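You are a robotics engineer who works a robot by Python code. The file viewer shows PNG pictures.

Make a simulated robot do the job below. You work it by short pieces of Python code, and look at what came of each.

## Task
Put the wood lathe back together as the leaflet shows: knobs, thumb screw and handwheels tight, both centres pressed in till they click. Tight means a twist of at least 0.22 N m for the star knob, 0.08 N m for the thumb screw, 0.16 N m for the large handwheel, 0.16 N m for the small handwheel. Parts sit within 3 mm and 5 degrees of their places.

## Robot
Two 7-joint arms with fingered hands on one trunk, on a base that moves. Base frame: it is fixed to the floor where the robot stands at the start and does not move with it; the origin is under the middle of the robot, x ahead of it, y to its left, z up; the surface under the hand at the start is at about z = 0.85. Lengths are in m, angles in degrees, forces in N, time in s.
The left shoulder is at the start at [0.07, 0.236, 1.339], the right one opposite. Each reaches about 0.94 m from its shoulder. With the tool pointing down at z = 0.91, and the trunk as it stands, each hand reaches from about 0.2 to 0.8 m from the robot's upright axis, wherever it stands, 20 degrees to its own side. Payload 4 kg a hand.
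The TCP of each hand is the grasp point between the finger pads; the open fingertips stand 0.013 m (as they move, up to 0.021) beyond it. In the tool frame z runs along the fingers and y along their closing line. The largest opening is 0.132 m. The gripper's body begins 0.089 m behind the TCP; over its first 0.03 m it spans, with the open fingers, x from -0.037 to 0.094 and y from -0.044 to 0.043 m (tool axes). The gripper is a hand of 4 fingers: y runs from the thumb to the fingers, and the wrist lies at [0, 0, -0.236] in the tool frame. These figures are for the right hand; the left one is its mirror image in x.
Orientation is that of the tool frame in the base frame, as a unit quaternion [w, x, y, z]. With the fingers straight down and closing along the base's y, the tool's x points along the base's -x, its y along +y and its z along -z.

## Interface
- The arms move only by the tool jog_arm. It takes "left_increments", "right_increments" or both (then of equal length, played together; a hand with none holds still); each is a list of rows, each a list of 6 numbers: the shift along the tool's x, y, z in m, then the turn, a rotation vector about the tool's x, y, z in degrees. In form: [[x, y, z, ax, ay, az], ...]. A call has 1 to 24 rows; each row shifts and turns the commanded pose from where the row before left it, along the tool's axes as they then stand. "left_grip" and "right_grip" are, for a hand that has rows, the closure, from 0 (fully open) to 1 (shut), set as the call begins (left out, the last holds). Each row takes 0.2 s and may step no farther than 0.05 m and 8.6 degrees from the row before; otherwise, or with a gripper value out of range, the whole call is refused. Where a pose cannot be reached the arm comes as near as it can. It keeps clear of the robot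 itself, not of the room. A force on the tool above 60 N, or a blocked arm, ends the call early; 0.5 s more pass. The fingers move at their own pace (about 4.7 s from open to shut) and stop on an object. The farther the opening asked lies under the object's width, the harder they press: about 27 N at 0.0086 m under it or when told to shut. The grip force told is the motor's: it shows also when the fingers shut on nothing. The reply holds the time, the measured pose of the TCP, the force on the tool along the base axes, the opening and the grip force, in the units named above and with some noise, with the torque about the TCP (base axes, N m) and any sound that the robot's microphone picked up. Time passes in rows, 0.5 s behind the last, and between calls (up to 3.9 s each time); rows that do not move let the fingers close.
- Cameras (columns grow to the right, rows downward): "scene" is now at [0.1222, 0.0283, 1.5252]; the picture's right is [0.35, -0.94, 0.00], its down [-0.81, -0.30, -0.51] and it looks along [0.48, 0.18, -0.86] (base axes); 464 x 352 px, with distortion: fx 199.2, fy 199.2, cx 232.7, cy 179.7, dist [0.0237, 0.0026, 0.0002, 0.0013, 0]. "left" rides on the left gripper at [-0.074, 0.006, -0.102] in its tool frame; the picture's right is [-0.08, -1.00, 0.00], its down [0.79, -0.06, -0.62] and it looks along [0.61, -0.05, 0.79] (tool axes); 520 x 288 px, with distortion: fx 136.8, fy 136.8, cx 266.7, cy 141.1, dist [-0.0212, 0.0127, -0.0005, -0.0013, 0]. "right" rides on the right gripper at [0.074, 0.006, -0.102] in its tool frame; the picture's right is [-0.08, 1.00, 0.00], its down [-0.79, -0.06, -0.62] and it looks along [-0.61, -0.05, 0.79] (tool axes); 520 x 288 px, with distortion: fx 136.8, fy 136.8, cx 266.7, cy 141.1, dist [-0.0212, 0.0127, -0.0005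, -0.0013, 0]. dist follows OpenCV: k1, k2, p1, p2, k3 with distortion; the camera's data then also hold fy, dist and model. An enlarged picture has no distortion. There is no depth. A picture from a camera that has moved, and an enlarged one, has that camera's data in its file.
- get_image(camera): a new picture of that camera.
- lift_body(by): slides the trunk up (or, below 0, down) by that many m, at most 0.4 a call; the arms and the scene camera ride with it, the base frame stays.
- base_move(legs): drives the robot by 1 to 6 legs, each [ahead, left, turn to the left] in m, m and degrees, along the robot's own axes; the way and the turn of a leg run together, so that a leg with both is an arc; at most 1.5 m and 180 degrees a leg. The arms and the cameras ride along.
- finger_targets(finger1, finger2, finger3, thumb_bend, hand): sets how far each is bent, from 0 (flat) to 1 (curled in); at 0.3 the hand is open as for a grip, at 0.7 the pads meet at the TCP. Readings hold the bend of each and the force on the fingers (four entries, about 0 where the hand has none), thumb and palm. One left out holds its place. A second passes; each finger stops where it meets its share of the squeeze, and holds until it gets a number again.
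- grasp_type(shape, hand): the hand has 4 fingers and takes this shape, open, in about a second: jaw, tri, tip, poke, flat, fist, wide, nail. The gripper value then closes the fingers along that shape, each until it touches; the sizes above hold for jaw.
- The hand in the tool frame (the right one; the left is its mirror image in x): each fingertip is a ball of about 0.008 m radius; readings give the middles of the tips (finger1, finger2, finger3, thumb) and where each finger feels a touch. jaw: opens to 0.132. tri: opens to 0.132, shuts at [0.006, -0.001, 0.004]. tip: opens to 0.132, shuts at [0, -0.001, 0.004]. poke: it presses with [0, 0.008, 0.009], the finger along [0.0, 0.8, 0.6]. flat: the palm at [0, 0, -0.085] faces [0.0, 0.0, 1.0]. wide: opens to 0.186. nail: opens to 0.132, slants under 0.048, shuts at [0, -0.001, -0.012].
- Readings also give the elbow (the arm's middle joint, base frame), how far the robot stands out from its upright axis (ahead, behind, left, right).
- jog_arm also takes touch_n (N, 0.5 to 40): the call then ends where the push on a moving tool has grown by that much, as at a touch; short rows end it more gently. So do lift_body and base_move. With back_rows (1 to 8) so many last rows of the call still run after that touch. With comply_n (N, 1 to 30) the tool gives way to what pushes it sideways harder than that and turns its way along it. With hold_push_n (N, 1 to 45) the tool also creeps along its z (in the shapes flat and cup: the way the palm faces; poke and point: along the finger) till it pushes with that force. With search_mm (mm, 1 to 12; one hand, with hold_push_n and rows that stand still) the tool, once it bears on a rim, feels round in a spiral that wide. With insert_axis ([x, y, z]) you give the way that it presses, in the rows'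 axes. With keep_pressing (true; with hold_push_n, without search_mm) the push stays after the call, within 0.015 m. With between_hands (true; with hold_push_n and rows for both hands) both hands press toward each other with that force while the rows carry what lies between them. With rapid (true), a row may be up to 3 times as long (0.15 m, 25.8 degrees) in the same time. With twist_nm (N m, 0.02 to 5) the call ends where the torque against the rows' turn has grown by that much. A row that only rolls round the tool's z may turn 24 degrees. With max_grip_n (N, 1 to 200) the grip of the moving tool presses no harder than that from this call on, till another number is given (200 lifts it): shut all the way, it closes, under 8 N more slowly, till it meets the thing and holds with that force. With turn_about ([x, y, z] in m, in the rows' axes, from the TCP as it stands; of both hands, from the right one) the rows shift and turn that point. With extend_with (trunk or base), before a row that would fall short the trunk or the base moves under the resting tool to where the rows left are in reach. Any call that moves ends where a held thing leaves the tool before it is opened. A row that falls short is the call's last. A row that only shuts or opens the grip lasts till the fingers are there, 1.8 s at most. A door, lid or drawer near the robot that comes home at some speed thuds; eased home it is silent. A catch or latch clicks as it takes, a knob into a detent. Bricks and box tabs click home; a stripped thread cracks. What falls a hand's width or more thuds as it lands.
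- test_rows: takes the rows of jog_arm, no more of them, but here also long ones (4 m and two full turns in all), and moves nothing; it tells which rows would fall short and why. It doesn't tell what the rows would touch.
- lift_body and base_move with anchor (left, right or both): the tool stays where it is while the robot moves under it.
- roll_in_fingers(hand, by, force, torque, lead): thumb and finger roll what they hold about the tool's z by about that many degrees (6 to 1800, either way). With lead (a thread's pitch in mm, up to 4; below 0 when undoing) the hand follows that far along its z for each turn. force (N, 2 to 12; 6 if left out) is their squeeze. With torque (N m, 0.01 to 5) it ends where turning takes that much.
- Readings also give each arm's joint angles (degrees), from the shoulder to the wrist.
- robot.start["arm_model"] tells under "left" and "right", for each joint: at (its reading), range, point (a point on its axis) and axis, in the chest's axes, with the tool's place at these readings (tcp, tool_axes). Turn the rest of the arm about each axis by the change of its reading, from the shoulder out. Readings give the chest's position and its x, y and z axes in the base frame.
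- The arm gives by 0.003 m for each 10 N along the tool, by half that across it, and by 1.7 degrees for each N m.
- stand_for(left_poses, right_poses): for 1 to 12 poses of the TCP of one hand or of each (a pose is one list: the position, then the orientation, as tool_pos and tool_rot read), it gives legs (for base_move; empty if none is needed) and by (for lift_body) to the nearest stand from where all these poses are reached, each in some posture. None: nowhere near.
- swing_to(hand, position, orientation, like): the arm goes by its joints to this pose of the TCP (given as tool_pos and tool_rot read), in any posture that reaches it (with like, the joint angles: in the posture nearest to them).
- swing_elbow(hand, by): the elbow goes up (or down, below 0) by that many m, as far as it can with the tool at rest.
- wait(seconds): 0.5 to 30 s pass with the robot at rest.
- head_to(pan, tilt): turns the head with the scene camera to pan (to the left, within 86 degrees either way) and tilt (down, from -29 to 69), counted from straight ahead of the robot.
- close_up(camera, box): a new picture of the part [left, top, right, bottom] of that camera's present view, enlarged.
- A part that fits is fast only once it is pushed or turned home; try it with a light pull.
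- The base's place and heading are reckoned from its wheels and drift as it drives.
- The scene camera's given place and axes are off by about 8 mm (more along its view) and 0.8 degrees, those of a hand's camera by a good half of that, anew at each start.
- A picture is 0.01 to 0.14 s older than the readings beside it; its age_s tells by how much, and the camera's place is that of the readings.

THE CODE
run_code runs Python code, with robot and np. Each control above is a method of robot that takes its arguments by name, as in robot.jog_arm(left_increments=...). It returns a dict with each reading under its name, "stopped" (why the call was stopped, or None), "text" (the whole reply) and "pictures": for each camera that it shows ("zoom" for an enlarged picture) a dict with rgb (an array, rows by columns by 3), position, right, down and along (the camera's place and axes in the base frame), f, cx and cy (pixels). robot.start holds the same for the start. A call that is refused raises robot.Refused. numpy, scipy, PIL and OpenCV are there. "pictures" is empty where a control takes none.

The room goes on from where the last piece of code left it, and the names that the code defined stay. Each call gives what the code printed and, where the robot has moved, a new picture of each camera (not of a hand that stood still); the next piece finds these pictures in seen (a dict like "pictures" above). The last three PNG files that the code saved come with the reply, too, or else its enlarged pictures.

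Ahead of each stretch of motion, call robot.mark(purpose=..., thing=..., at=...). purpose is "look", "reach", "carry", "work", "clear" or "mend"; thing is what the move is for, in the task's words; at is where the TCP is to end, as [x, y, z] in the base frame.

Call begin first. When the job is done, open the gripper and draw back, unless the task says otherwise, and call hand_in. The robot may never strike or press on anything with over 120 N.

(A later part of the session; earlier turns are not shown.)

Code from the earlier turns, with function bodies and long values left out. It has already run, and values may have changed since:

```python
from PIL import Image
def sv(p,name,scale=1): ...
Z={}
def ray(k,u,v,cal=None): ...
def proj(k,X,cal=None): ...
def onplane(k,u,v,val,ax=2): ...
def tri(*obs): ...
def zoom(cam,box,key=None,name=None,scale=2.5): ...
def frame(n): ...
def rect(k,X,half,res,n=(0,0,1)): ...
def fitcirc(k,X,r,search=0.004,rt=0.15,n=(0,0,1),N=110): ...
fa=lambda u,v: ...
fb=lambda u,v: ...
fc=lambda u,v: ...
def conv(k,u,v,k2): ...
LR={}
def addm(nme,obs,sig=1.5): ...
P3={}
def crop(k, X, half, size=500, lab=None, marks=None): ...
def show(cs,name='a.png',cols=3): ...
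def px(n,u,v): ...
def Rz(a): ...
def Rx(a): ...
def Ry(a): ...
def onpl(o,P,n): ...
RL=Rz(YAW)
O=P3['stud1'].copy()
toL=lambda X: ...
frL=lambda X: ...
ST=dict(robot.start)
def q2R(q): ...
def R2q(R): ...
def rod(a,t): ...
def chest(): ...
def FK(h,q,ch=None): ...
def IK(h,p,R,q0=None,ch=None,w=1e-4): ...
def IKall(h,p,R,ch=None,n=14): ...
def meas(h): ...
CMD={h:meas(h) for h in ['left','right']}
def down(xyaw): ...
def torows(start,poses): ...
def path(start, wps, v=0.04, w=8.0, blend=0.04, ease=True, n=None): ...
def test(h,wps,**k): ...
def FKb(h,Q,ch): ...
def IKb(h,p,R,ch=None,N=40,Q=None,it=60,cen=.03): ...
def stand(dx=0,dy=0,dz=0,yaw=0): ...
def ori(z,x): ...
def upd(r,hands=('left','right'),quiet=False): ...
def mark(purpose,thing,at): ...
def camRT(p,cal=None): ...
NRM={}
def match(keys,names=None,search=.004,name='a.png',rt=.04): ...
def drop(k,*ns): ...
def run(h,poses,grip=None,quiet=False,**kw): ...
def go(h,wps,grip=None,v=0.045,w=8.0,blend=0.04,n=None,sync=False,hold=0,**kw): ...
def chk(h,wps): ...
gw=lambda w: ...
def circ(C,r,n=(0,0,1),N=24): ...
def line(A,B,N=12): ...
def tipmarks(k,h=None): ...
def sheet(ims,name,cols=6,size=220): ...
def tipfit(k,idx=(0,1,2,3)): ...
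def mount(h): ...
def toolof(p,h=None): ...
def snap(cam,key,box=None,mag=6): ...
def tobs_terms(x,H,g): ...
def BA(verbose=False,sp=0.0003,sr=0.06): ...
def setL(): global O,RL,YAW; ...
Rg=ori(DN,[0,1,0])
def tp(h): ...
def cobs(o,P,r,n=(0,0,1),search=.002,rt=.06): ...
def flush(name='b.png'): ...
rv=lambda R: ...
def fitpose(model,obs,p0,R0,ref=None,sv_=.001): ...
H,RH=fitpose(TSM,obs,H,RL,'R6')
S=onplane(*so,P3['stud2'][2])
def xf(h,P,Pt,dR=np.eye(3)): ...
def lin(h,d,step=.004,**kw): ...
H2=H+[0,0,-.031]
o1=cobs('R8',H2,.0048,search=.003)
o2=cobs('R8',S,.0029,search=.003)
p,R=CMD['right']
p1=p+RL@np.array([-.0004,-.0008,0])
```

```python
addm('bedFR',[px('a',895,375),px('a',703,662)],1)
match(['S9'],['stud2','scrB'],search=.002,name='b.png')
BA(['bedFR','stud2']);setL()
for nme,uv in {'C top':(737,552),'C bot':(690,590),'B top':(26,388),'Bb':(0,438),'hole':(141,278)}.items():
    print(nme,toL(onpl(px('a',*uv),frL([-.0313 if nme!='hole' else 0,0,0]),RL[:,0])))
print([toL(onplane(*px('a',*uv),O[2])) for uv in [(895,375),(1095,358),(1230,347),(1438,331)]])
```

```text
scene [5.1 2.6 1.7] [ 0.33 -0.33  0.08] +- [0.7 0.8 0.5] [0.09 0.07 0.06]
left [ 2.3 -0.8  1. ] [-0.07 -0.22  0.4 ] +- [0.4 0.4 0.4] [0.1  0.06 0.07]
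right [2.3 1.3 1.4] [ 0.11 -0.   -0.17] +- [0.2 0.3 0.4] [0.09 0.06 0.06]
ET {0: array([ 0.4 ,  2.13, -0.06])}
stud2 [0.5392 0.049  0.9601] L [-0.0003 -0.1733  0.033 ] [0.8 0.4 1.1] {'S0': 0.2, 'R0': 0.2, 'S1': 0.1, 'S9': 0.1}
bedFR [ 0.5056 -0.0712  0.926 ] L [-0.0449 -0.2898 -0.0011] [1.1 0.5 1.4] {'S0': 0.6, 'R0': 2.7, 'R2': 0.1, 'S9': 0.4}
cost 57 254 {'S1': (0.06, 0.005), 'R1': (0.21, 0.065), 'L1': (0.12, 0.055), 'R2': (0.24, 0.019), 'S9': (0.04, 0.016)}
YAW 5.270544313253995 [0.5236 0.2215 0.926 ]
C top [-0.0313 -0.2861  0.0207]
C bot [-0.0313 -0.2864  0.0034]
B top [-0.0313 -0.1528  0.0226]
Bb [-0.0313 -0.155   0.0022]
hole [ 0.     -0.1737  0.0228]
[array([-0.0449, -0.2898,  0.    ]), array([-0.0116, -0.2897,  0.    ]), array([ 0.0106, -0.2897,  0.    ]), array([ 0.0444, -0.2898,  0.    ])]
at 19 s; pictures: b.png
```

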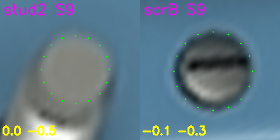

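```python
r=lin('right',[0,0,-.009],.0015,touch_n=12)
snap('scene','S10',[295,150,405,230]);snap('right','R10',[190,0,350,190])
show([crop('S10',P3['stud2']+[0,-.05,-.02],.075,750),crop('R10',(440,380),380,750)]);print(toL(Z['R10']['tool'][0]))
```

```text
t 20.9 stopped: None {'right_touch': [[0.0239, 0.0199, 0.0031], [-0.0003, 0.0204, 0.0043], [-0.0229, 0.0204, 0.0048], [-0.0003, -0.0196, 0.0019]], "right joints allow a turn about the tool's z of": [30.0, -320.0]}
  right pos [ 0.5459 -0.0317  1.0253] L [-0.0011 -0.2542  0.0993] err mm [0.2 0.5 2.7] deg [-0.1 -0.1 -0. ] F [1.7, -0.7, -0.7] M [-0.18, 0.05, 0.02] w 0.0348 g 27.1 [9.4, 8.0, 8.1, 0.1, 23.4, 0.0] q [ 111   39 -121  100  -68   14  144]
[-0.0007 -0.2535  0.1   ]
at 21 s; pictures: scene, right, a.png
```

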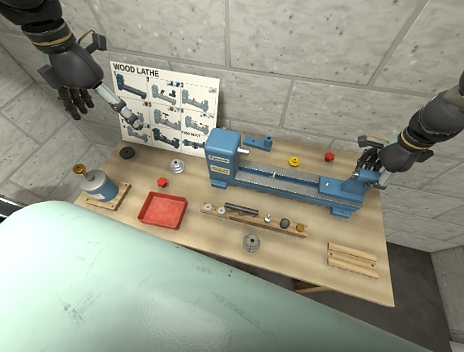

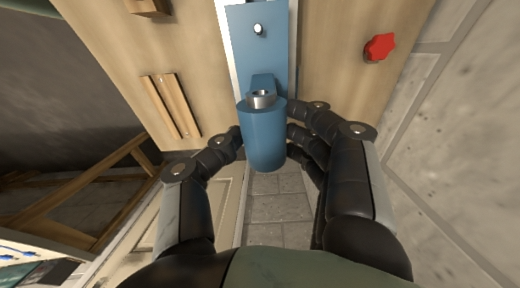

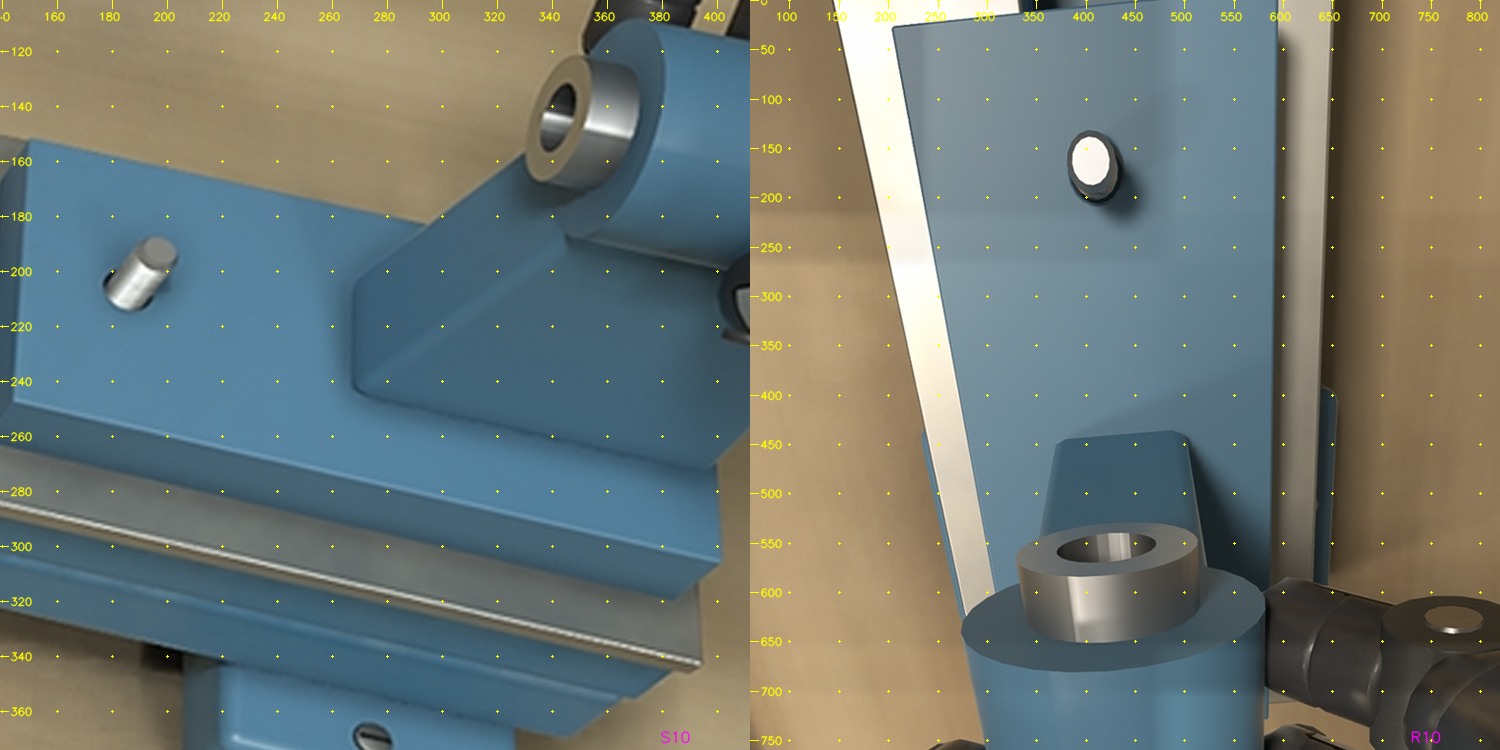

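```python
for hd in (95,110,125,140,185,230,275):
    Q,mg,pts=IKb('right',P3['w2']+[0,0,.003],down(hd));Q2,mg2,_=IKb('right',P3['w2']+[0,0,.1],down(hd));print(hd,Q[0].round(),mg[0].round(),pts[0,3].round(2),mg2[0].round())
bj=P3['bjhole'];print(bj,P3['bjsock'],toL(bj))
for hd in (-90,90):
    for p,R in [(bj+[0,-.025,-.004],down(hd)),(bj+[0,-.025,.13],down(hd)),(frL([-.025,0,.014]),down(hd-85))]:
        Q,mg,pts=IKb('left',p,R);print(hd,Q[0].round(),mg[0].round(),pts[0,3].round(2))
show([crop(k,frL([-.152,.1,-.02]),.11,500) for k in ['S0','S1','R0','R1','L0','L1']])
```

```text
95 [  13.  -14.  -55.   90.    9. -109.   43.] 6.0 [0.16 0.07 1.02] 3.0
110 [  13.  -14.  -56.   90.    9. -109.   28.] 6.0 [0.16 0.07 1.02] -7.0
125 [  81.  -17. -110.   81.  -72.   -6.  154.] 6.0 [0.39 0.09 1.28] 6.0
140 [  13.  -14.  -55.   91.    7. -109.   -1.] 6.0 [0.16 0.07 1.02] 6.0
185 [  11.  -15.  -53.   91.    1. -109.  -42.] 6.0 [0.15 0.08 1.02] 5.0
230 [  12.  -14.  -54.   91.    4. -109.  -89.] 6.0 [0.16 0.07 1.02] 6.0
275 [  12.  -14.  -54.   91.    4. -109. -134.] 6.0 [0.16 0.07 1.02] 5.0
[0.7067 0.3481 0.8684] [0.7064 0.2861 0.9083] [ 0.1939  0.1092 -0.0576]
-90 [  56.   -4.   -8.   27.  -36.  -82. -137.] 19.0 [0.38 0.41 1.17]
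-90 [  68.   -5.    7.   25.  -73.  -99. -106.] 11.0 [0.4  0.41 1.24]
-90 [ 100.    8. -121.   94.  -60.    8.  -90.] 24.0 [0.42 0.46 1.39]
90 [ 55.  -4.  -7.  30. -32. -84.  39.] 19.0 [0.37 0.4  1.17]
90 [  97.   -3. -136.   33.  -66.   42.  133.] 11.0 [0.42 0.39 1.36]
90 [ 100.    8. -121.   94.  -60.    8.   90.] 24.0 [0.42 0.46 1.39]
at 21 s; pictures: a.png
```

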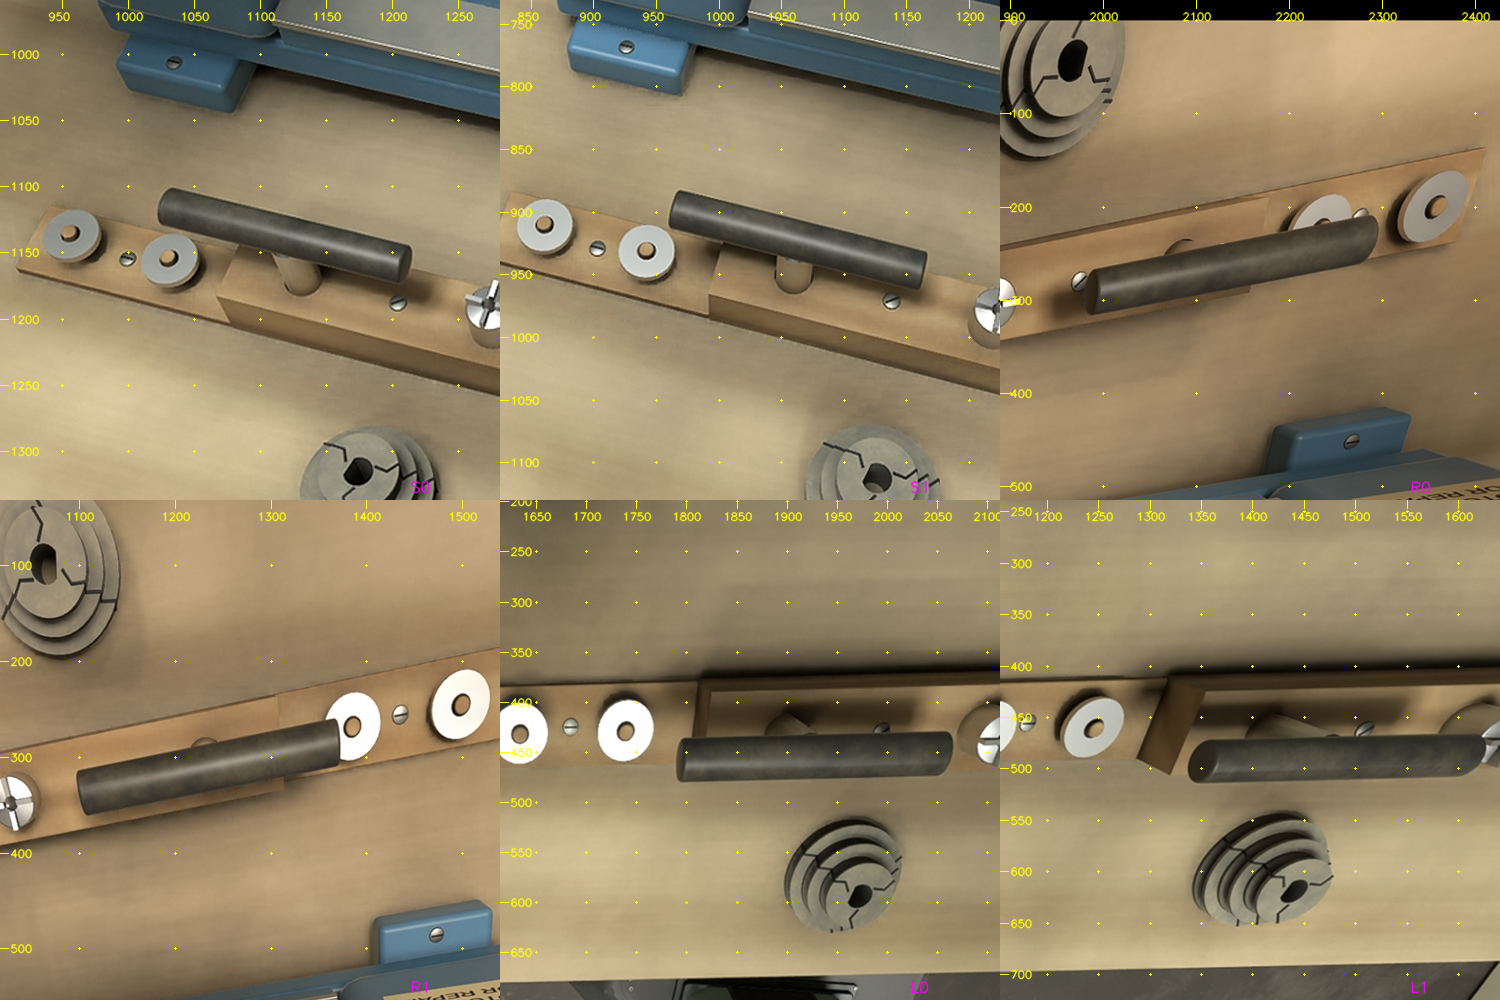

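```python
for n,o in {'barL':[px('a',166,206),px('a',677,210),px('a',1203,760)],'barR':[px('a',404,264),px('a',922,271),px('a',1093,292)]}.items():
    X,e=tri(*o);P3[n]=X;print(n,X,toL(X),e)
s1=lambda u,v:('S1',u/2+250,v/2)
X,e=tri(s1(1368,291),('R0',900+1.5*1075,1.5*770));print('leaf TR rough',X,e)
cs=[crop('S1',(935,146),60,400),crop('R0',X,.06,400),crop('S0',X,.04,400),crop('S1',(283,42),60,400),crop('R1',(2650,1130),200,400),crop('L1',frL([0,.2,.08]),.1,400)]
show(cs,'b.png')
print(onplane(*s1(205,1018),.846),onplane(*s1(1190,1232),.846))
```

```text
barL [0.3617 0.3412 0.9264] [-0.1503  0.134   0.0004] [0.8266 0.8422 0.3235]
barR [0.3713 0.2332 0.9274] [-0.1506  0.0256  0.0015] [0.1521 0.1738 0.15  ]
leaf TR rough [0.7394 0.5048 1.095 ] [1.5105 1.5105]
[0.5283 0.9048 0.846 ] [0.5654 0.5157 0.846 ]
at 21 s; pictures: b.png
```

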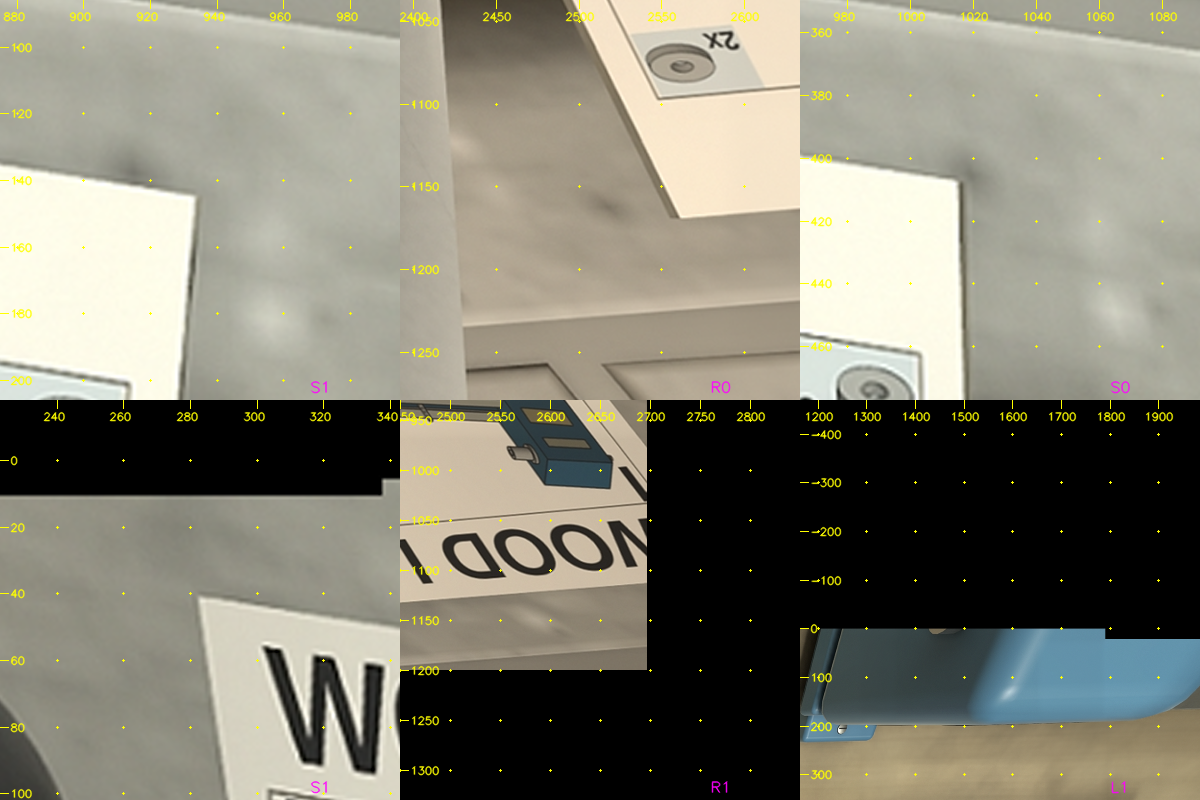

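```python
X,e=tri(px('b',196,197),px('b',681,218),px('b',959,181));print('leaf TR',X,toL(X),e,toL([0.5654,0.5157,0.846]));LTR=toL(X)
BOX={'head':([-.047,.128,-.02],[.047,.222,.14]),'bed':([-.046,-.29,-.06],[.046,.22,0]),'table':([-.292,-.397,-.12],[.263,.70,-.080]),'wall':([.272,-2,-1],[.4,2,1]),
'spindle':([-.013,.095,.087],[.013,.25,.113]),'ts':([-.02,-.284,0],[.02,-.224,.12]),'quill':([-.012,-.296,.088],[.012,-.216,.112]),'tsbase':([-.032,-.285,0],[.032,-.152,.018]),
'bar':([-.158,.025,-.04],[-.143,.135,.009]),'rack':([-.172,-.14,-.08],[-.131,.12,-.043]),'motor':([-.235,.535,-.08],[-.15,.625,.105]),'live':([-.166,-.08,-.08],[-.136,-.05,0.0]),'spur':([-.162,-.027,-.08],[-.14,-.004,-.01])}
for i in range(6):
    BOX['leaf%d'%i]=([.069+(LTR[0]-.069)*i/6,LTR[1],-.08],[.265,.7,-.08+(LTR[2]+.08)*(i+1)/6])
def boxpts(b):
    lo,hi=map(np.array,b);out=[]
    for a in range(3):
        for s in [(0,0),(0,1),(1,0),(1,1)]:
            A=lo.copy();o=[i for i in range(3) if i!=a]
            for i,t in zip(o,s): A[i]=hi[i] if t else lo[i]
            B=A.copy();B[a]=hi[a];out.append(line(A,B,20))
    return frL(np.vstack(out))
show([crop(k,frL([0,.17,.07]),.13,750,marks=[boxpts(BOX['head']),boxpts(BOX['spindle'])]) for k in ['S1','R1']])
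def handsph(h,w=0.05,shape='jaw'):
    s=1 if h=='right' else -1;S=[]
    for x in (-.018,.018):
        for y in (-.022,.022):
            for z in (-.107,-.13): S.append([x,y,z,.023])
    S+=[[0,0,-.16,.04],[0,0,-.2,.043],[0,0,-.236,.05],[s*.078,.006,-.105,.018],[s*.055,.004,-.112,.013]]
    def fing(x,sg,y,r,z=.005):
        T=np.array([x,sg*y,z]);B=np.array([x,sg*.03,-.088]);K=(T+B)/2+[0,sg*.014,.005];K2=T*.7+K*.3+[0,sg*.003,-.003]
        return [[*T,r],[*K2,r+.002],[*K,r+.003],[*((K+B)/2),r+.003],[*((K+K2)/2),r+.002]]
    for i,x in enumerate((.023,0,-.023)):
        spare=(shape in('tip','nail') and i!=1) or (shape=='tri' and i==2)
        S+=fing(s*x,1,.102 if spare else w/2+.008,.008,-.02 if spare else .005)
    return np.array(S+fing(0,-1,w/2+.009,.009))
def clear(h,p,R,w=.05,shape='jaw',q=None,skip=(),extra=None):
    S=handsph(h,w,shape)
    if extra is not None: S=np.vstack([S,extra])
    C=p+S[:,:3]@R.T;r=S[:,3]
    if q is not None:
        pts=FK(h,q)[2];C=np.vstack([C,line(pts[3],pts[4],8),line(pts[1],pts[3],8)]);r=np.r_[r,[.05]*8,[.06]*8]
    C=toL(C);out={}
    for n,(lo,hi) in BOX.items():
        if n in skip: continue
        d=np.linalg.norm(np.maximum(0,np.maximum(np.array(lo)-C,C-np.array(hi))),axis=1)-r;out[n]=(round(d.min()*1000),int(d.argmin()))
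    return sorted(out.items(),key=lambda a:a[1][0])[:3]
def sim(h,wps,w=.05,shape='jaw',blend=.04,start=None,q=None,every=2,**k):
    q=np.array(ST[h+'_joint angles']) if q is None else q;ps=path(start or meas(h),[(np.array(a,float),b) for a,b in wps],.045,8,blend)
    for i,(p,R) in enumerate(ps):
        Q,mg,pts=IKb(h,p,R,Q=[q],it=14);q=Q[0]
        if i%every==0 or i==len(ps)-1: print(i,toL(p).round(3),q.round().astype(int),int(mg[0]),clear(h,p,R,w,shape,q,**k))
    return q
pb=P3['bjhole']+[-.0001,-.026,-.0035];Rb=down(-90.3)
wl=[([.6,.38,1.17],down(-110)),(pb+[-.005,0,.17],Rb),(pb+[0,0,.075],Rb)]
sim('left',wl+[(pb,Rb)],.06,blend=.08);chk('left',wl+[(pb,Rb)])
```

```text
leaf TR [0.711  0.4912 1.1168] [0.2113 0.2513 0.1908] [0.2028 0.2207 0.27  ] [ 0.0686  0.2891 -0.08  ]
0 [-0.107  0.401  0.27 ] [   0  132    4  125  -66   35 -132] 15 [('motor', (180, 23)), ('head', (188, 28)), ('spindle', (203, 28))]
2 [-0.06   0.341  0.264] [ -16  134   21  120  -65   35 -108] 13 [('head', (135, 28)), ('spindle', (151, 28)), ('motor', (223, 23))]
4 [-0.013  0.282  0.258] [-31 139  36 112 -66  34 -87] 8 [('head', (107, 28)), ('spindle', (131, 28)), ('leaf4', (182, 28))]
6 [0.034 0.222 0.252] [-43 146  46 101 -69  34 -70] 0 [('head', (99, 28)), ('spindle', (126, 18)), ('leaf5', (140, 28))]
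8 [0.083 0.165 0.235] [-55 147  56  87 -74  32 -57] -58 [('head', (82, 23)), ('spindle', (112, 23)), ('leaf5', (123, 28))]
10 [0.129 0.124 0.19 ] [-65 147  58  75 -73  29 -48] -134 [('head', (53, 23)), ('wall', (85, 30)), ('spindle', (94, 23))]
12 [0.175 0.092 0.115] [-66 147  51  66 -62  31 -35] -225 [('wall', (37, 30)), ('leaf5', (69, 11)), ('head', (74, 15))]
14 [0.19  0.083 0.039] [-66 147  44  65 -50  30 -28] -280 [('wall', (22, 30)), ('leaf4', (72, 11)), ('leaf5', (72, 11))]
16 [ 0.191  0.083 -0.048] [-66 147  39  66 -40  26 -24] -339 [('table', (18, 28)), ('wall', (20, 30)), ('leaf2', (72, 11))]
17 [ 0.191  0.083 -0.061] [-66 147  38  66 -39  26 -23] -349 [('table', (5, 28)), ('wall', (20, 30)), ('leaf2', (72, 11))]
left hand would fall short: row 1, 2, 3, 4 (row 1: joint 2, 5 at its end (1 is at the shoulder); short by 0.054 m and 11.0 degrees; another posture of the arm reaches the last pose; with extend_with the robot looks for a place from which the rows are in reach)
at 21 s; pictures: scene, a.png
```

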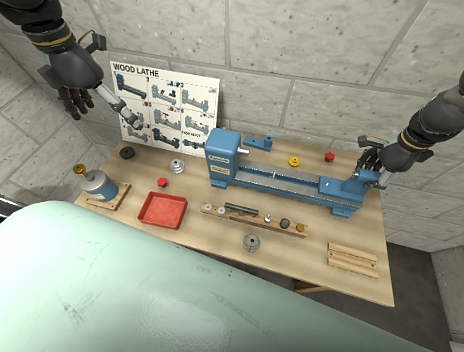

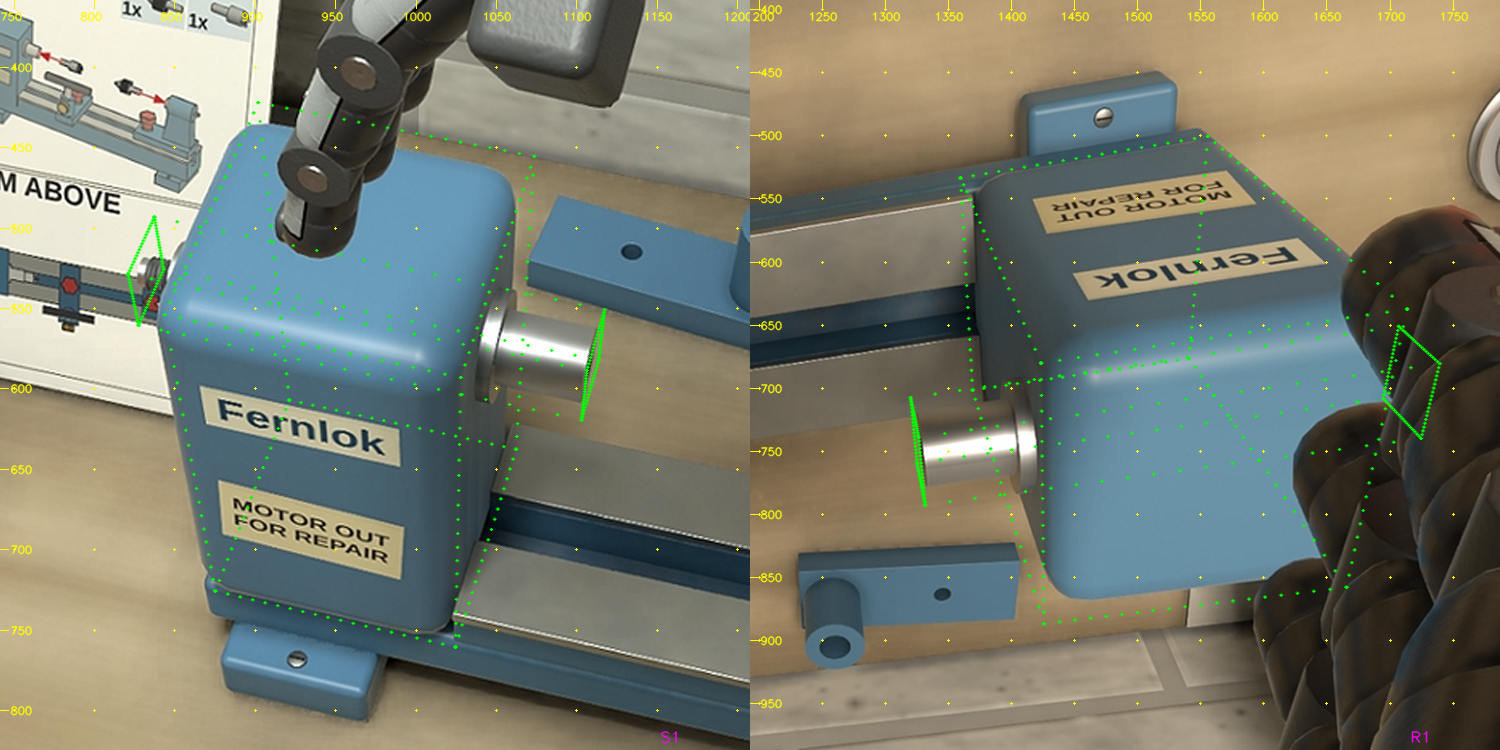

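```python
def simswing(h,p,R,like,w=.13,shape='jaw',n=11,**k):
    q0=np.array(ST[h+'_joint angles']);Q,mg,_=IKb(h,np.array(p),R,Q=[like],it=30,cen=.01);print('end',Q[0].round(),mg[0].round())
    for t in np.linspace(0,1,n):
        q=q0+(Q[0]-q0)*t;pp,RR,pts=FK(h,q);print(round(t,1),pp.round(3),'z',RR[:,2].round(2),'elb',pts[3].round(2),clear(h,pp,RR,w,shape,q,**k))
    return Q[0]
ps_=np.array([.58,.36,1.15])
q=simswing('left',ps_,Rb,[115,15,-125,70,-70,30,-30])
sim('left',[(pb+[-.01,0,.22],Rb),(pb+[0,0,.075],Rb),(pb,Rb),(pb+[0,0,.13],Rb),(frL([.05,.0,.08]),down(210)),(frL([-.026,0,.06]),down(185))],.06,start=(ps_,Rb),q=q,blend=.08)
```

```text
end [ 126.   21. -127.   90.  -68.   34.  -27.] 16.0
0.0 [0.364 0.621 1.2  ] z [ 0.  0. -1.] elb [0.08 0.7  1.56] [('motor', (163, 23)), ('head', (184, 28)), ('spindle', (205, 28))]
0.1 [0.369 0.629 1.178] z [ 0.08 -0.21 -0.98] elb [0.05 0.74 1.5 ] [('motor', (127, 18)), ('head', (176, 28)), ('spindle', (191, 28))]
0.2 [0.385 0.613 1.149] z [ 0.13 -0.4  -0.91] elb [0.05 0.77 1.44] [('motor', (102, 13)), ('head', (154, 28)), ('spindle', (163, 28))]
0.3 [0.409 0.573 1.122] z [ 0.13 -0.56 -0.82] elb [0.08 0.78 1.37] [('head', (117, 28)), ('motor', (120, 14)), ('spindle', (123, 28))]
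0.4 [0.437 0.516 1.104] z [ 0.08 -0.67 -0.74] elb [0.12 0.78 1.33] [('head', (70, 28)), ('spindle', (87, 28)), ('leaf3', (170, 28))]
0.5 [0.462 0.451 1.095] z [-0.01 -0.72 -0.69] elb [0.18 0.76 1.31] [('head', (44, 28)), ('spindle', (71, 28)), ('bed', (135, 13))]
0.6 [0.48  0.39  1.094] z [-0.11 -0.7  -0.7 ] elb [0.25 0.73 1.31] [('head', (21, 17)), ('spindle', (62, 17)), ('bed', (128, 13))]
0.7 [0.493 0.344 1.094] z [-0.19 -0.61 -0.77] elb [0.3  0.69 1.34] [('head', (20, 14)), ('spindle', (57, 28)), ('leaf4', (124, 11))]
0.8 [0.51  0.322 1.097] z [-0.2  -0.46 -0.86] elb [0.34 0.65 1.39] [('head', (17, 13)), ('spindle', (60, 13)), ('leaf4', (131, 11))]
0.9 [0.539 0.328 1.111] z [-0.14 -0.25 -0.96] elb [0.36 0.59 1.46] [('head', (32, 13)), ('spindle', (65, 13)), ('leaf5', (140, 11))]
1.0 [0.58 0.36 1.15] z [ 0. -0. -1.] elb [0.35 0.54 1.52] [('head', (71, 18)), ('spindle', (98, 23)), ('wall', (118, 29))]
0 [0.087 0.125 0.214] [ 124   18 -129   85  -66   35  -28] 17 [('head', (61, 18)), ('spindle', (93, 23)), ('wall', (125, 30))]
2 [0.154 0.096 0.169] [ 113    7 -131   60  -67   39  -38] 15 [('wall', (58, 30)), ('head', (66, 14)), ('leaf5', (100, 11))]
4 [0.185 0.084 0.099] [ 101   -1 -134   41  -67   40  -45] 12 [('wall', (26, 30)), ('leaf5', (72, 11)), ('head', (83, 15))]
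6 [0.191 0.083 0.003] [  89   -6 -142   27  -58   43  -43] 5 [('wall', (21, 30)), ('table', (69, 28)), ('leaf3', (72, 11))]
8 [ 0.191  0.083 -0.034] [  84   -8 -147   23  -51   48  -38] -18 [('wall', (20, 30)), ('table', (32, 28)), ('leaf3', (72, 11))]
10 [0.189 0.082 0.025] [  91   -5 -138   30  -62   41  -45] 9 [('wall', (22, 30)), ('leaf4', (73, 11)), ('leaf5', (73, 11))]
12 [0.169 0.07  0.058] [  98    1 -129   44  -66   33  -53] 17 [('wall', (44, 30)), ('head', (75, 15)), ('leaf5', (87, 11))]
14 [0.129 0.046 0.074] [ 103    5 -125   61  -65   27  -59] 19 [('head', (54, 15)), ('spindle', (65, 25)), ('bed', (71, 23))]
16 [0.081 0.02  0.076] [ 106    6 -124   74  -63   23  -64] 21 [('spindle', (42, 20)), ('head', (49, 15)), ('bed', (63, 23))]
18 [0.04  0.004 0.075] [ 107    7 -123   84  -61   20  -72] 22 [('spindle', (35, 15)), ('head', (60, 15)), ('bed', (62, 28))]
20 [0.005 0.    0.068] [ 108    8 -122   91  -60   17  -81] 24 [('spindle', (33, 15)), ('bed', (54, 28)), ('head', (66, 15))]
22 [-0.026  0.     0.06 ] [ 108    9 -121   98  -60   14  -87] 24 [('spindle', (36, 15)), ('bed', (46, 28)), ('head', (69, 25))]
at 21 s; pictures: none, as the robot has not moved
```

```python
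pw=np.array([.43,.01,1.12])
mark('clear','tailstock',pw)
r=run('right',[CMD['right']],grip=gw(.06),quiet=True)
p0=meas('right')[0]
r=go('right',[(p0+[0,0,.075],Rg),(pw,down(120))],sync=True,v=.035)
snap('scene','S11',[195,120,385,245])
P3['quill2']=frL([0,-.2165,.1]);LR['quill2']=.0115;NRM['quill2']=RL[:,1]
match(['S11'],['stud1','stud2','scrA','scrB','bjhole','bjsock','yhub','w1','w2','thumb','live','quill2'],search=.003,name='b.png')
show([crop('S11',P3['stud2']+[0,-.05,0],.1,750)])
ps_=np.array([.52,.37,1.2]);q=simswing('left',ps_,Rb,[135,20,-120,95,-70,40,-20])
```

```text
t 24.9 stopped: None {"right joints allow a turn about the tool's z of": [30.0, -310.0]}
  right pos [0.4279 0.0084 1.1167] L [-0.1149 -0.2034  0.1907] err mm [-2.1 -1.6 -3.3] deg [ 0.2 -0.3  0.2] F [0.4, -0.1, 0.1] M [0.01, 0.02, -0.05] w 0.0592 g 0.1 [0.1, 0.0, 0.0, 0.0, 0.0, 0.0] q [ 127   42 -118  127  -72   20  142]
end [ 137.   26. -128.  103.  -68.   37.  -20.] 16.0
0.0 [0.364 0.623 1.2  ] z [ 0. -0. -1.] elb [0.08 0.7  1.56] [('motor', (162, 23)), ('head', (185, 28)), ('spindle', (206, 28))]
0.1 [0.364 0.627 1.182] z [ 0.08 -0.2  -0.98] elb [0.05 0.74 1.51] [('motor', (131, 18)), ('head', (178, 28)), ('spindle', (194, 28))]
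0.2 [0.377 0.605 1.158] z [ 0.13 -0.4  -0.91] elb [0.04 0.77 1.44] [('motor', (112, 13)), ('head', (156, 28)), ('spindle', (170, 28))]
0.3 [0.399 0.561 1.14 ] z [ 0.13 -0.56 -0.82] elb [0.07 0.78 1.38] [('head', (123, 28)), ('motor', (136, 14)), ('spindle', (138, 28))]
0.4 [0.423 0.502 1.133] z [ 0.08 -0.67 -0.74] elb [0.11 0.78 1.34] [('head', (93, 28)), ('spindle', (118, 28)), ('motor', (190, 15))]
0.5 [0.442 0.438 1.135] z [-0.01 -0.72 -0.7 ] elb [0.17 0.77 1.32] [('head', (68, 13)), ('spindle', (97, 13)), ('bed', (171, 13))]
0.6 [0.453 0.381 1.142] z [-0.11 -0.7  -0.71] elb [0.23 0.74 1.33] [('head', (60, 13)), ('spindle', (103, 13)), ('leaf4', (170, 11))]
0.7 [0.46  0.339 1.148] z [-0.18 -0.6  -0.78] elb [0.28 0.71 1.37] [('head', (71, 13)), ('spindle', (106, 28)), ('leaf4', (176, 11))]
0.8 [0.469 0.322 1.153] z [-0.19 -0.45 -0.87] elb [0.32 0.67 1.43] [('head', (82, 13)), ('spindle', (104, 28)), ('leaf5', (188, 11))]
0.9 [0.489 0.333 1.166] z [-0.13 -0.24 -0.96] elb [0.32 0.62 1.5 ] [('head', (89, 28)), ('spindle', (113, 28)), ('leaf5', (206, 11))]
1.0 [0.52 0.37 1.2 ] z [ 0. -0. -1.] elb [0.3  0.57 1.56] [('head', (122, 13)), ('spindle', (155, 13)), ('leaf5', (162, 28))]
at 25 s; pictures: scene, right, b.png, a.png
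```

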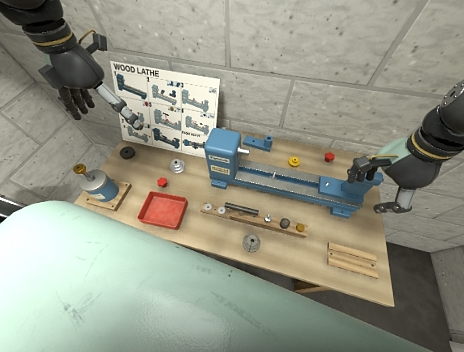

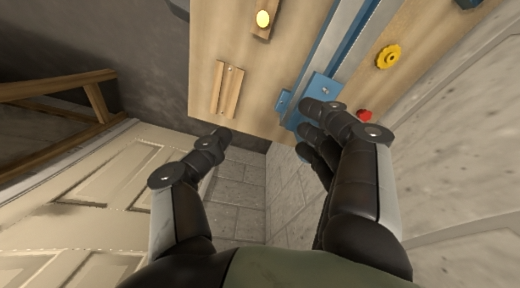

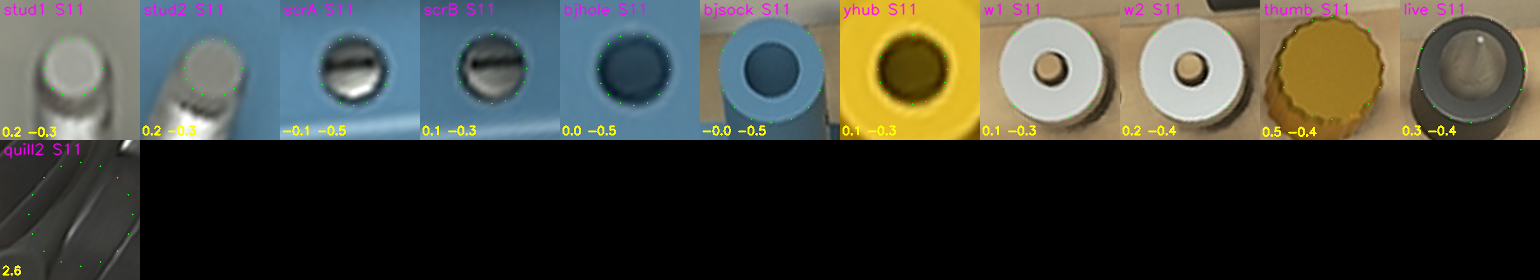

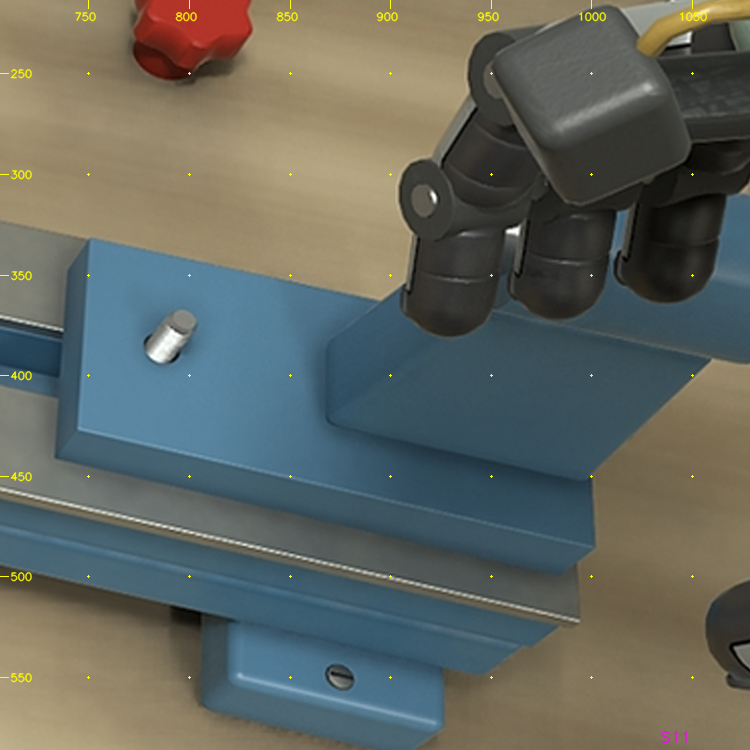

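```python
drop('S11','quill2')
mark('reach','tool rest base (banjo)',pb)
r=upd(robot.swing_to(hand='left',position=[float(v) for v in ps_],orientation=R2q(Rb),like=[float(v) for v in q]))
CMD['left']=meas('left')
chk('left',[(pb+[-.03,0,.26],Rb),(pb+[0,0,.075],Rb),(pb,Rb),(pb+[0,0,.13],Rb),(frL([.05,.0,.08]),down(210)),(frL([-.026,0,.06]),down(185)),(frL([-.026,0,.014]),down(185))])
```

```text
t 31.1 stopped: None {}
  left pos [0.5193 0.3697 1.1988] L [0.0093 0.1479 0.2728] err mm [153.  -54.1   0.2] deg [-0.2  0.5 89.7] F [0.6, -0.6, -0.3] M [0.05, -0.04, 0.03] w 0.1319 g 0.1 [0.0, 0.0, 0.1, 0.0, 0.1, 0.0] q [ 138   27 -128  104  -67   37  -19]
  right pos [0.4285 0.0089 1.1164] L [-0.1142 -0.203   0.1904] err mm [-1.5 -1.1 -3.6] deg [ 0.2 -0.3  0.2] F [1.1, -0.3, 0.5] M [-0.01, 0.0, 0.02] w 0.0592 g 0.1 [0.0, 0.0, 0.1, 0.0, 0.0, 0.0] q [ 127   42 -118  127  -72   20  142]
left hand would fall short: row 3 (row 3: joint 3 at its end (1 is at the shoulder); short by 0.033 m and 0.0 degrees; another posture of the arm reaches the last pose; with extend_with the robot looks for a place from which the rows are in reach)
at 31 s; pictures: scene, left
```

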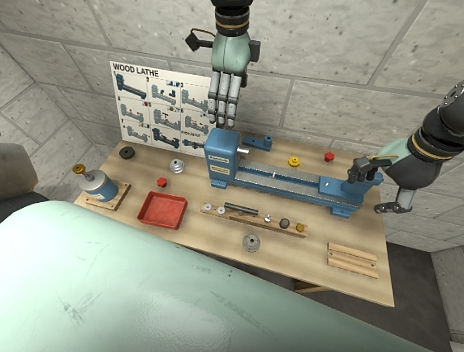

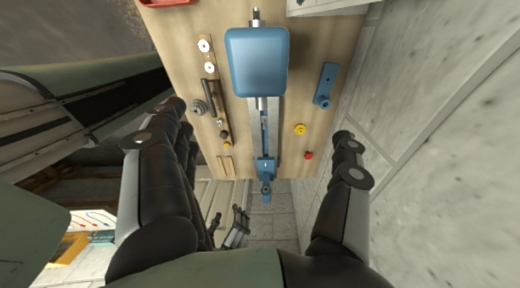

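```python
snap('left','L12',[180,0,350,205])
match(['L12'],['stud1','stud2','scrA','scrC','bjhole','bjsock','yhub','w1','w2','thumb','live','quill2','crack'],search=.003,name='b.png')
Image.fromarray(Z['L12']['rgb']).save('a.png')
c0=chest()
for dz in (0,-.04,-.07,-.1):
    ch=(c0[0]+[0,0,dz],c0[1]);out=[]
    for h,p,R,q in [('left',pb,Rb,[90,0,-130,40,-60,40,-45]),('left',pb+[0,0,.2],Rb,[100,0,-130,40,-60,40,-45]),('left',frL([-.026,0,.06]),down(185),[108,9,-121,98,-60,14,-87]),('left',P3['w1'],down(270),[90,9,-121,120,-60,0,0]),('right',P3['w2'],down(125),[81,-17,-110,81,-72,-6,154]),('right',[.72,.03,.875],down(150),[100,0,-130,40,-60,40,100])]:
        Q,mg,_=IKb(h,np.array(p),R,ch,Q=[q],it=40);out.append(int(mg[0]))
    print(dz,out)
```

```text
0 [-62, 8, 24, 18, 5, -88]
-0.04 [1, 5, 24, 13, 6, -29]
-0.07 [6, 1, 24, 10, 6, 0]
-0.1 [9, -26, 24, 7, 6, 3]
at 31 s; pictures: b.png, a.png
```

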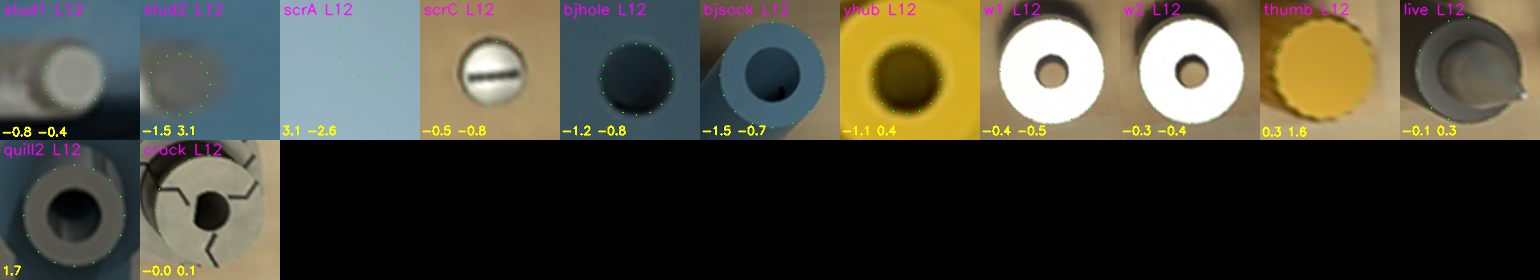

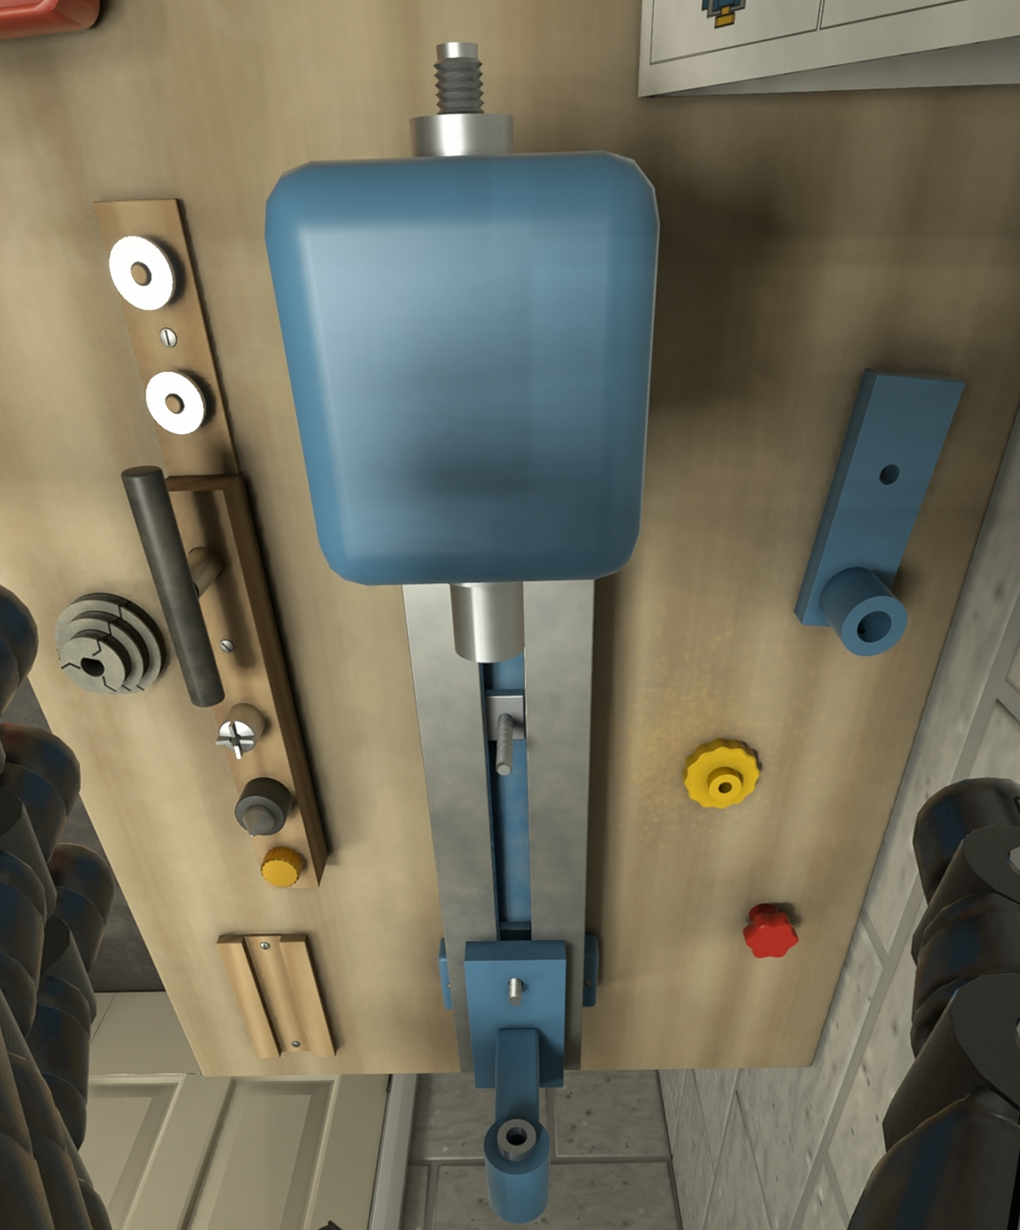

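```python
drop('L12','stud2','scrA','thumb');BA(['bjhole','bjsock','stud1','stud2','yhub']);setL()
d=P3['bjsock']-P3['bjhole'];bjyaw=np.degrees(np.arctan2(d[1],d[0]));print(bjyaw,np.linalg.norm(d[:2]))
print([onplane('L12',u,v,P3['bjhole'][2]) for u,v in [(877,374),(963,381),(803,624)]])
Rb=down(bjyaw);pb=P3['bjhole']+Rb[:,0]*.027+[0,0,-.003]
print(clear('right',meas('right')[0]-[0,0,.07],meas('right')[1],.06),clear('left',meas('left')[0]-[0,0,.07],meas('left')[1],.13))
mark('reach','tool rest base (banjo)',pb)
r=upd(robot.lift_body(by=-0.07))
for h in CMD: CMD[h]=meas(h)
wl=[([.655,.32,1.10],Rb),(pb+[0,0,.13],Rb),(pb+[0,0,.065],Rb)]
chk('left',wl+[(pb,Rb),(pb+[0,0,.13],Rb),(frL([.05,.0,.08]),down(210)),(frL([-.026,0,.06]),down(185)),(frL([-.026,0,.014]),down(185))])
sim('left',wl,.1,every=1,blend=.06)
```

```text
scene [5.3 2.3 1.7] [ 0.3  -0.35  0.13] +- [0.6 0.7 0.4] [0.07 0.06 0.06]
left [ 2.7 -1.   0.5] [-0.13 -0.26  0.4 ] +- [0.3 0.3 0.4] [0.07 0.05 0.05]
right [2.2 1.4 1.4] [ 0.15 -0.   -0.16] +- [0.2 0.3 0.3] [0.07 0.06 0.05]
ET {0: array([ 0.32,  2.2 , -0.05])}
stud1 [0.5232 0.2213 0.96  ] L [-0.0005 -0.0002  0.034 ] [0.3 0.3 0.5] {'R0': 0.2, 'S1': 0.1, 'R1': 0.2, 'S11': 0.0, 'L12': 0.1}
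stud2 [0.5389 0.0489 0.9603] L [-0.0007 -0.1733  0.0343] [0.7 0.4 1. ] {'S0': 0.2, 'R0': 0.2, 'S1': 0.1, 'S9': 0.1, 'S11': 0.1}
yhub [0.6644 0.1601 0.873 ] L [ 0.1345 -0.0741 -0.053 ] [0.5 0.4 0.7] {'R0': 0.1, 'S1': 0.1, 'R1': 0.2, 'S11': 0.1, 'L12': 0.3}
bjhole [0.7057 0.3475 0.8692] L [ 0.1929  0.1087 -0.0568] [0.6 0.4 0.8] {'S1': 0.2, 'R1': 0.2, 'S0': 0.2, 'S11': 0.1, 'L12': 0.1}
bjsock [0.7053 0.2856 0.9092] L [ 0.1868  0.0471 -0.0168] [0.5 0.4 0.7] {'S1': 0.2, 'R1': 0.2, 'R0': 0.3, 'S11': 0.1, 'L12': 0.2}
cost 69 294 {'L1': (0.23, 0.058), 'R2': (0.29, 0.022), 'S9': (0.03, 0.011), 'S11': (0.11, 0.019), 'L12': (0.38, 0.015)}
YAW 5.241687975221475 [0.5232 0.2213 0.9261]
-90.43432275816629 0.06189542198969897
[array([0.6854, 0.3896, 0.8692]), array([0.726 , 0.3893, 0.8692]), array([0.6849, 0.2683, 0.8692])]
[('ts', (39, 24)), ('quill', (47, 24)), ('tsbase', (96, 23))] [('head', (51, 13)), ('spindle', (89, 13)), ('leaf4', (137, 28))]
t 32.5 stopped: None {}
  left pos [0.5206 0.3699 1.1313] L [0.011  0.1482 0.2052] err mm [  1.3   0.2 -67.5] deg [ 0.2 -0.  -0.2] F [-0.3, 0.5, 0.5] M [-0.01, 0.03, -0.01] w 0.1319 g 0.2 [0.0, 0.0, 0.0, 0.0, 0.0, 0.1] q [ 138   27 -128  104  -67   38  -19]
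  right pos [0.4294 0.0071 1.0452] L [-0.113  -0.2047  0.1191] err mm [ -0.6  -2.9 -74.8] deg [ 0.2 -0.3  0.2] F [-0.4, -0.6, -0.4] M [0.0, -0.02, -0.02] w 0.0592 g 0.1 [0.1, 0.0, 0.0, 0.0, 0.0, 0.0] q [ 127   42 -118  127  -72   20  142]
every row is in reach
0 [0.029 0.139 0.201] [ 136   24 -129   99  -67   38  -22] 17 [('head', (48, 13)), ('spindle', (76, 13)), ('leaf4', (140, 28))]
1 [0.066 0.122 0.192] [ 132   18 -130   89  -67   40  -26] 17 [('head', (39, 13)), ('spindle', (66, 13)), ('wall', (133, 29))]
2 [0.103 0.104 0.182] [ 127   12 -131   77  -67   42  -30] 15 [('head', (29, 13)), ('spindle', (63, 23)), ('wall', (96, 29))]
3 [0.134 0.092 0.163] [ 122    7 -133   66  -68   44  -35] 14 [('head', (29, 13)), ('wall', (65, 29)), ('spindle', (70, 18))]
4 [0.158 0.085 0.135] [ 116    3 -134   57  -68   45  -39] 12 [('wall', (41, 29)), ('head', (45, 14)), ('spindle', (81, 19))]
5 [0.178 0.083 0.093] [ 109    0 -135   47  -68   44  -43] 11 [('wall', (21, 29)), ('head', (64, 14)), ('leaf5', (73, 11))]
6 [0.189 0.082 0.055] [ 103   -2 -137   39  -67   45  -45] 10 [('wall', (10, 29)), ('leaf5', (73, 11)), ('leaf4', (74, 11))]
7 [0.191 0.082 0.018] [  99   -3 -136   36  -66   42  -45] 10 [('wall', (9, 29)), ('leaf4', (73, 11)), ('leaf5', (73, 11))]
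8 [0.191 0.082 0.005] [  97   -3 -136   35  -65   42  -46] 10 [('wall', (9, 29)), ('table', (71, 28)), ('bed', (73, 24))]
at 32 s; pictures: scene, right, left
```

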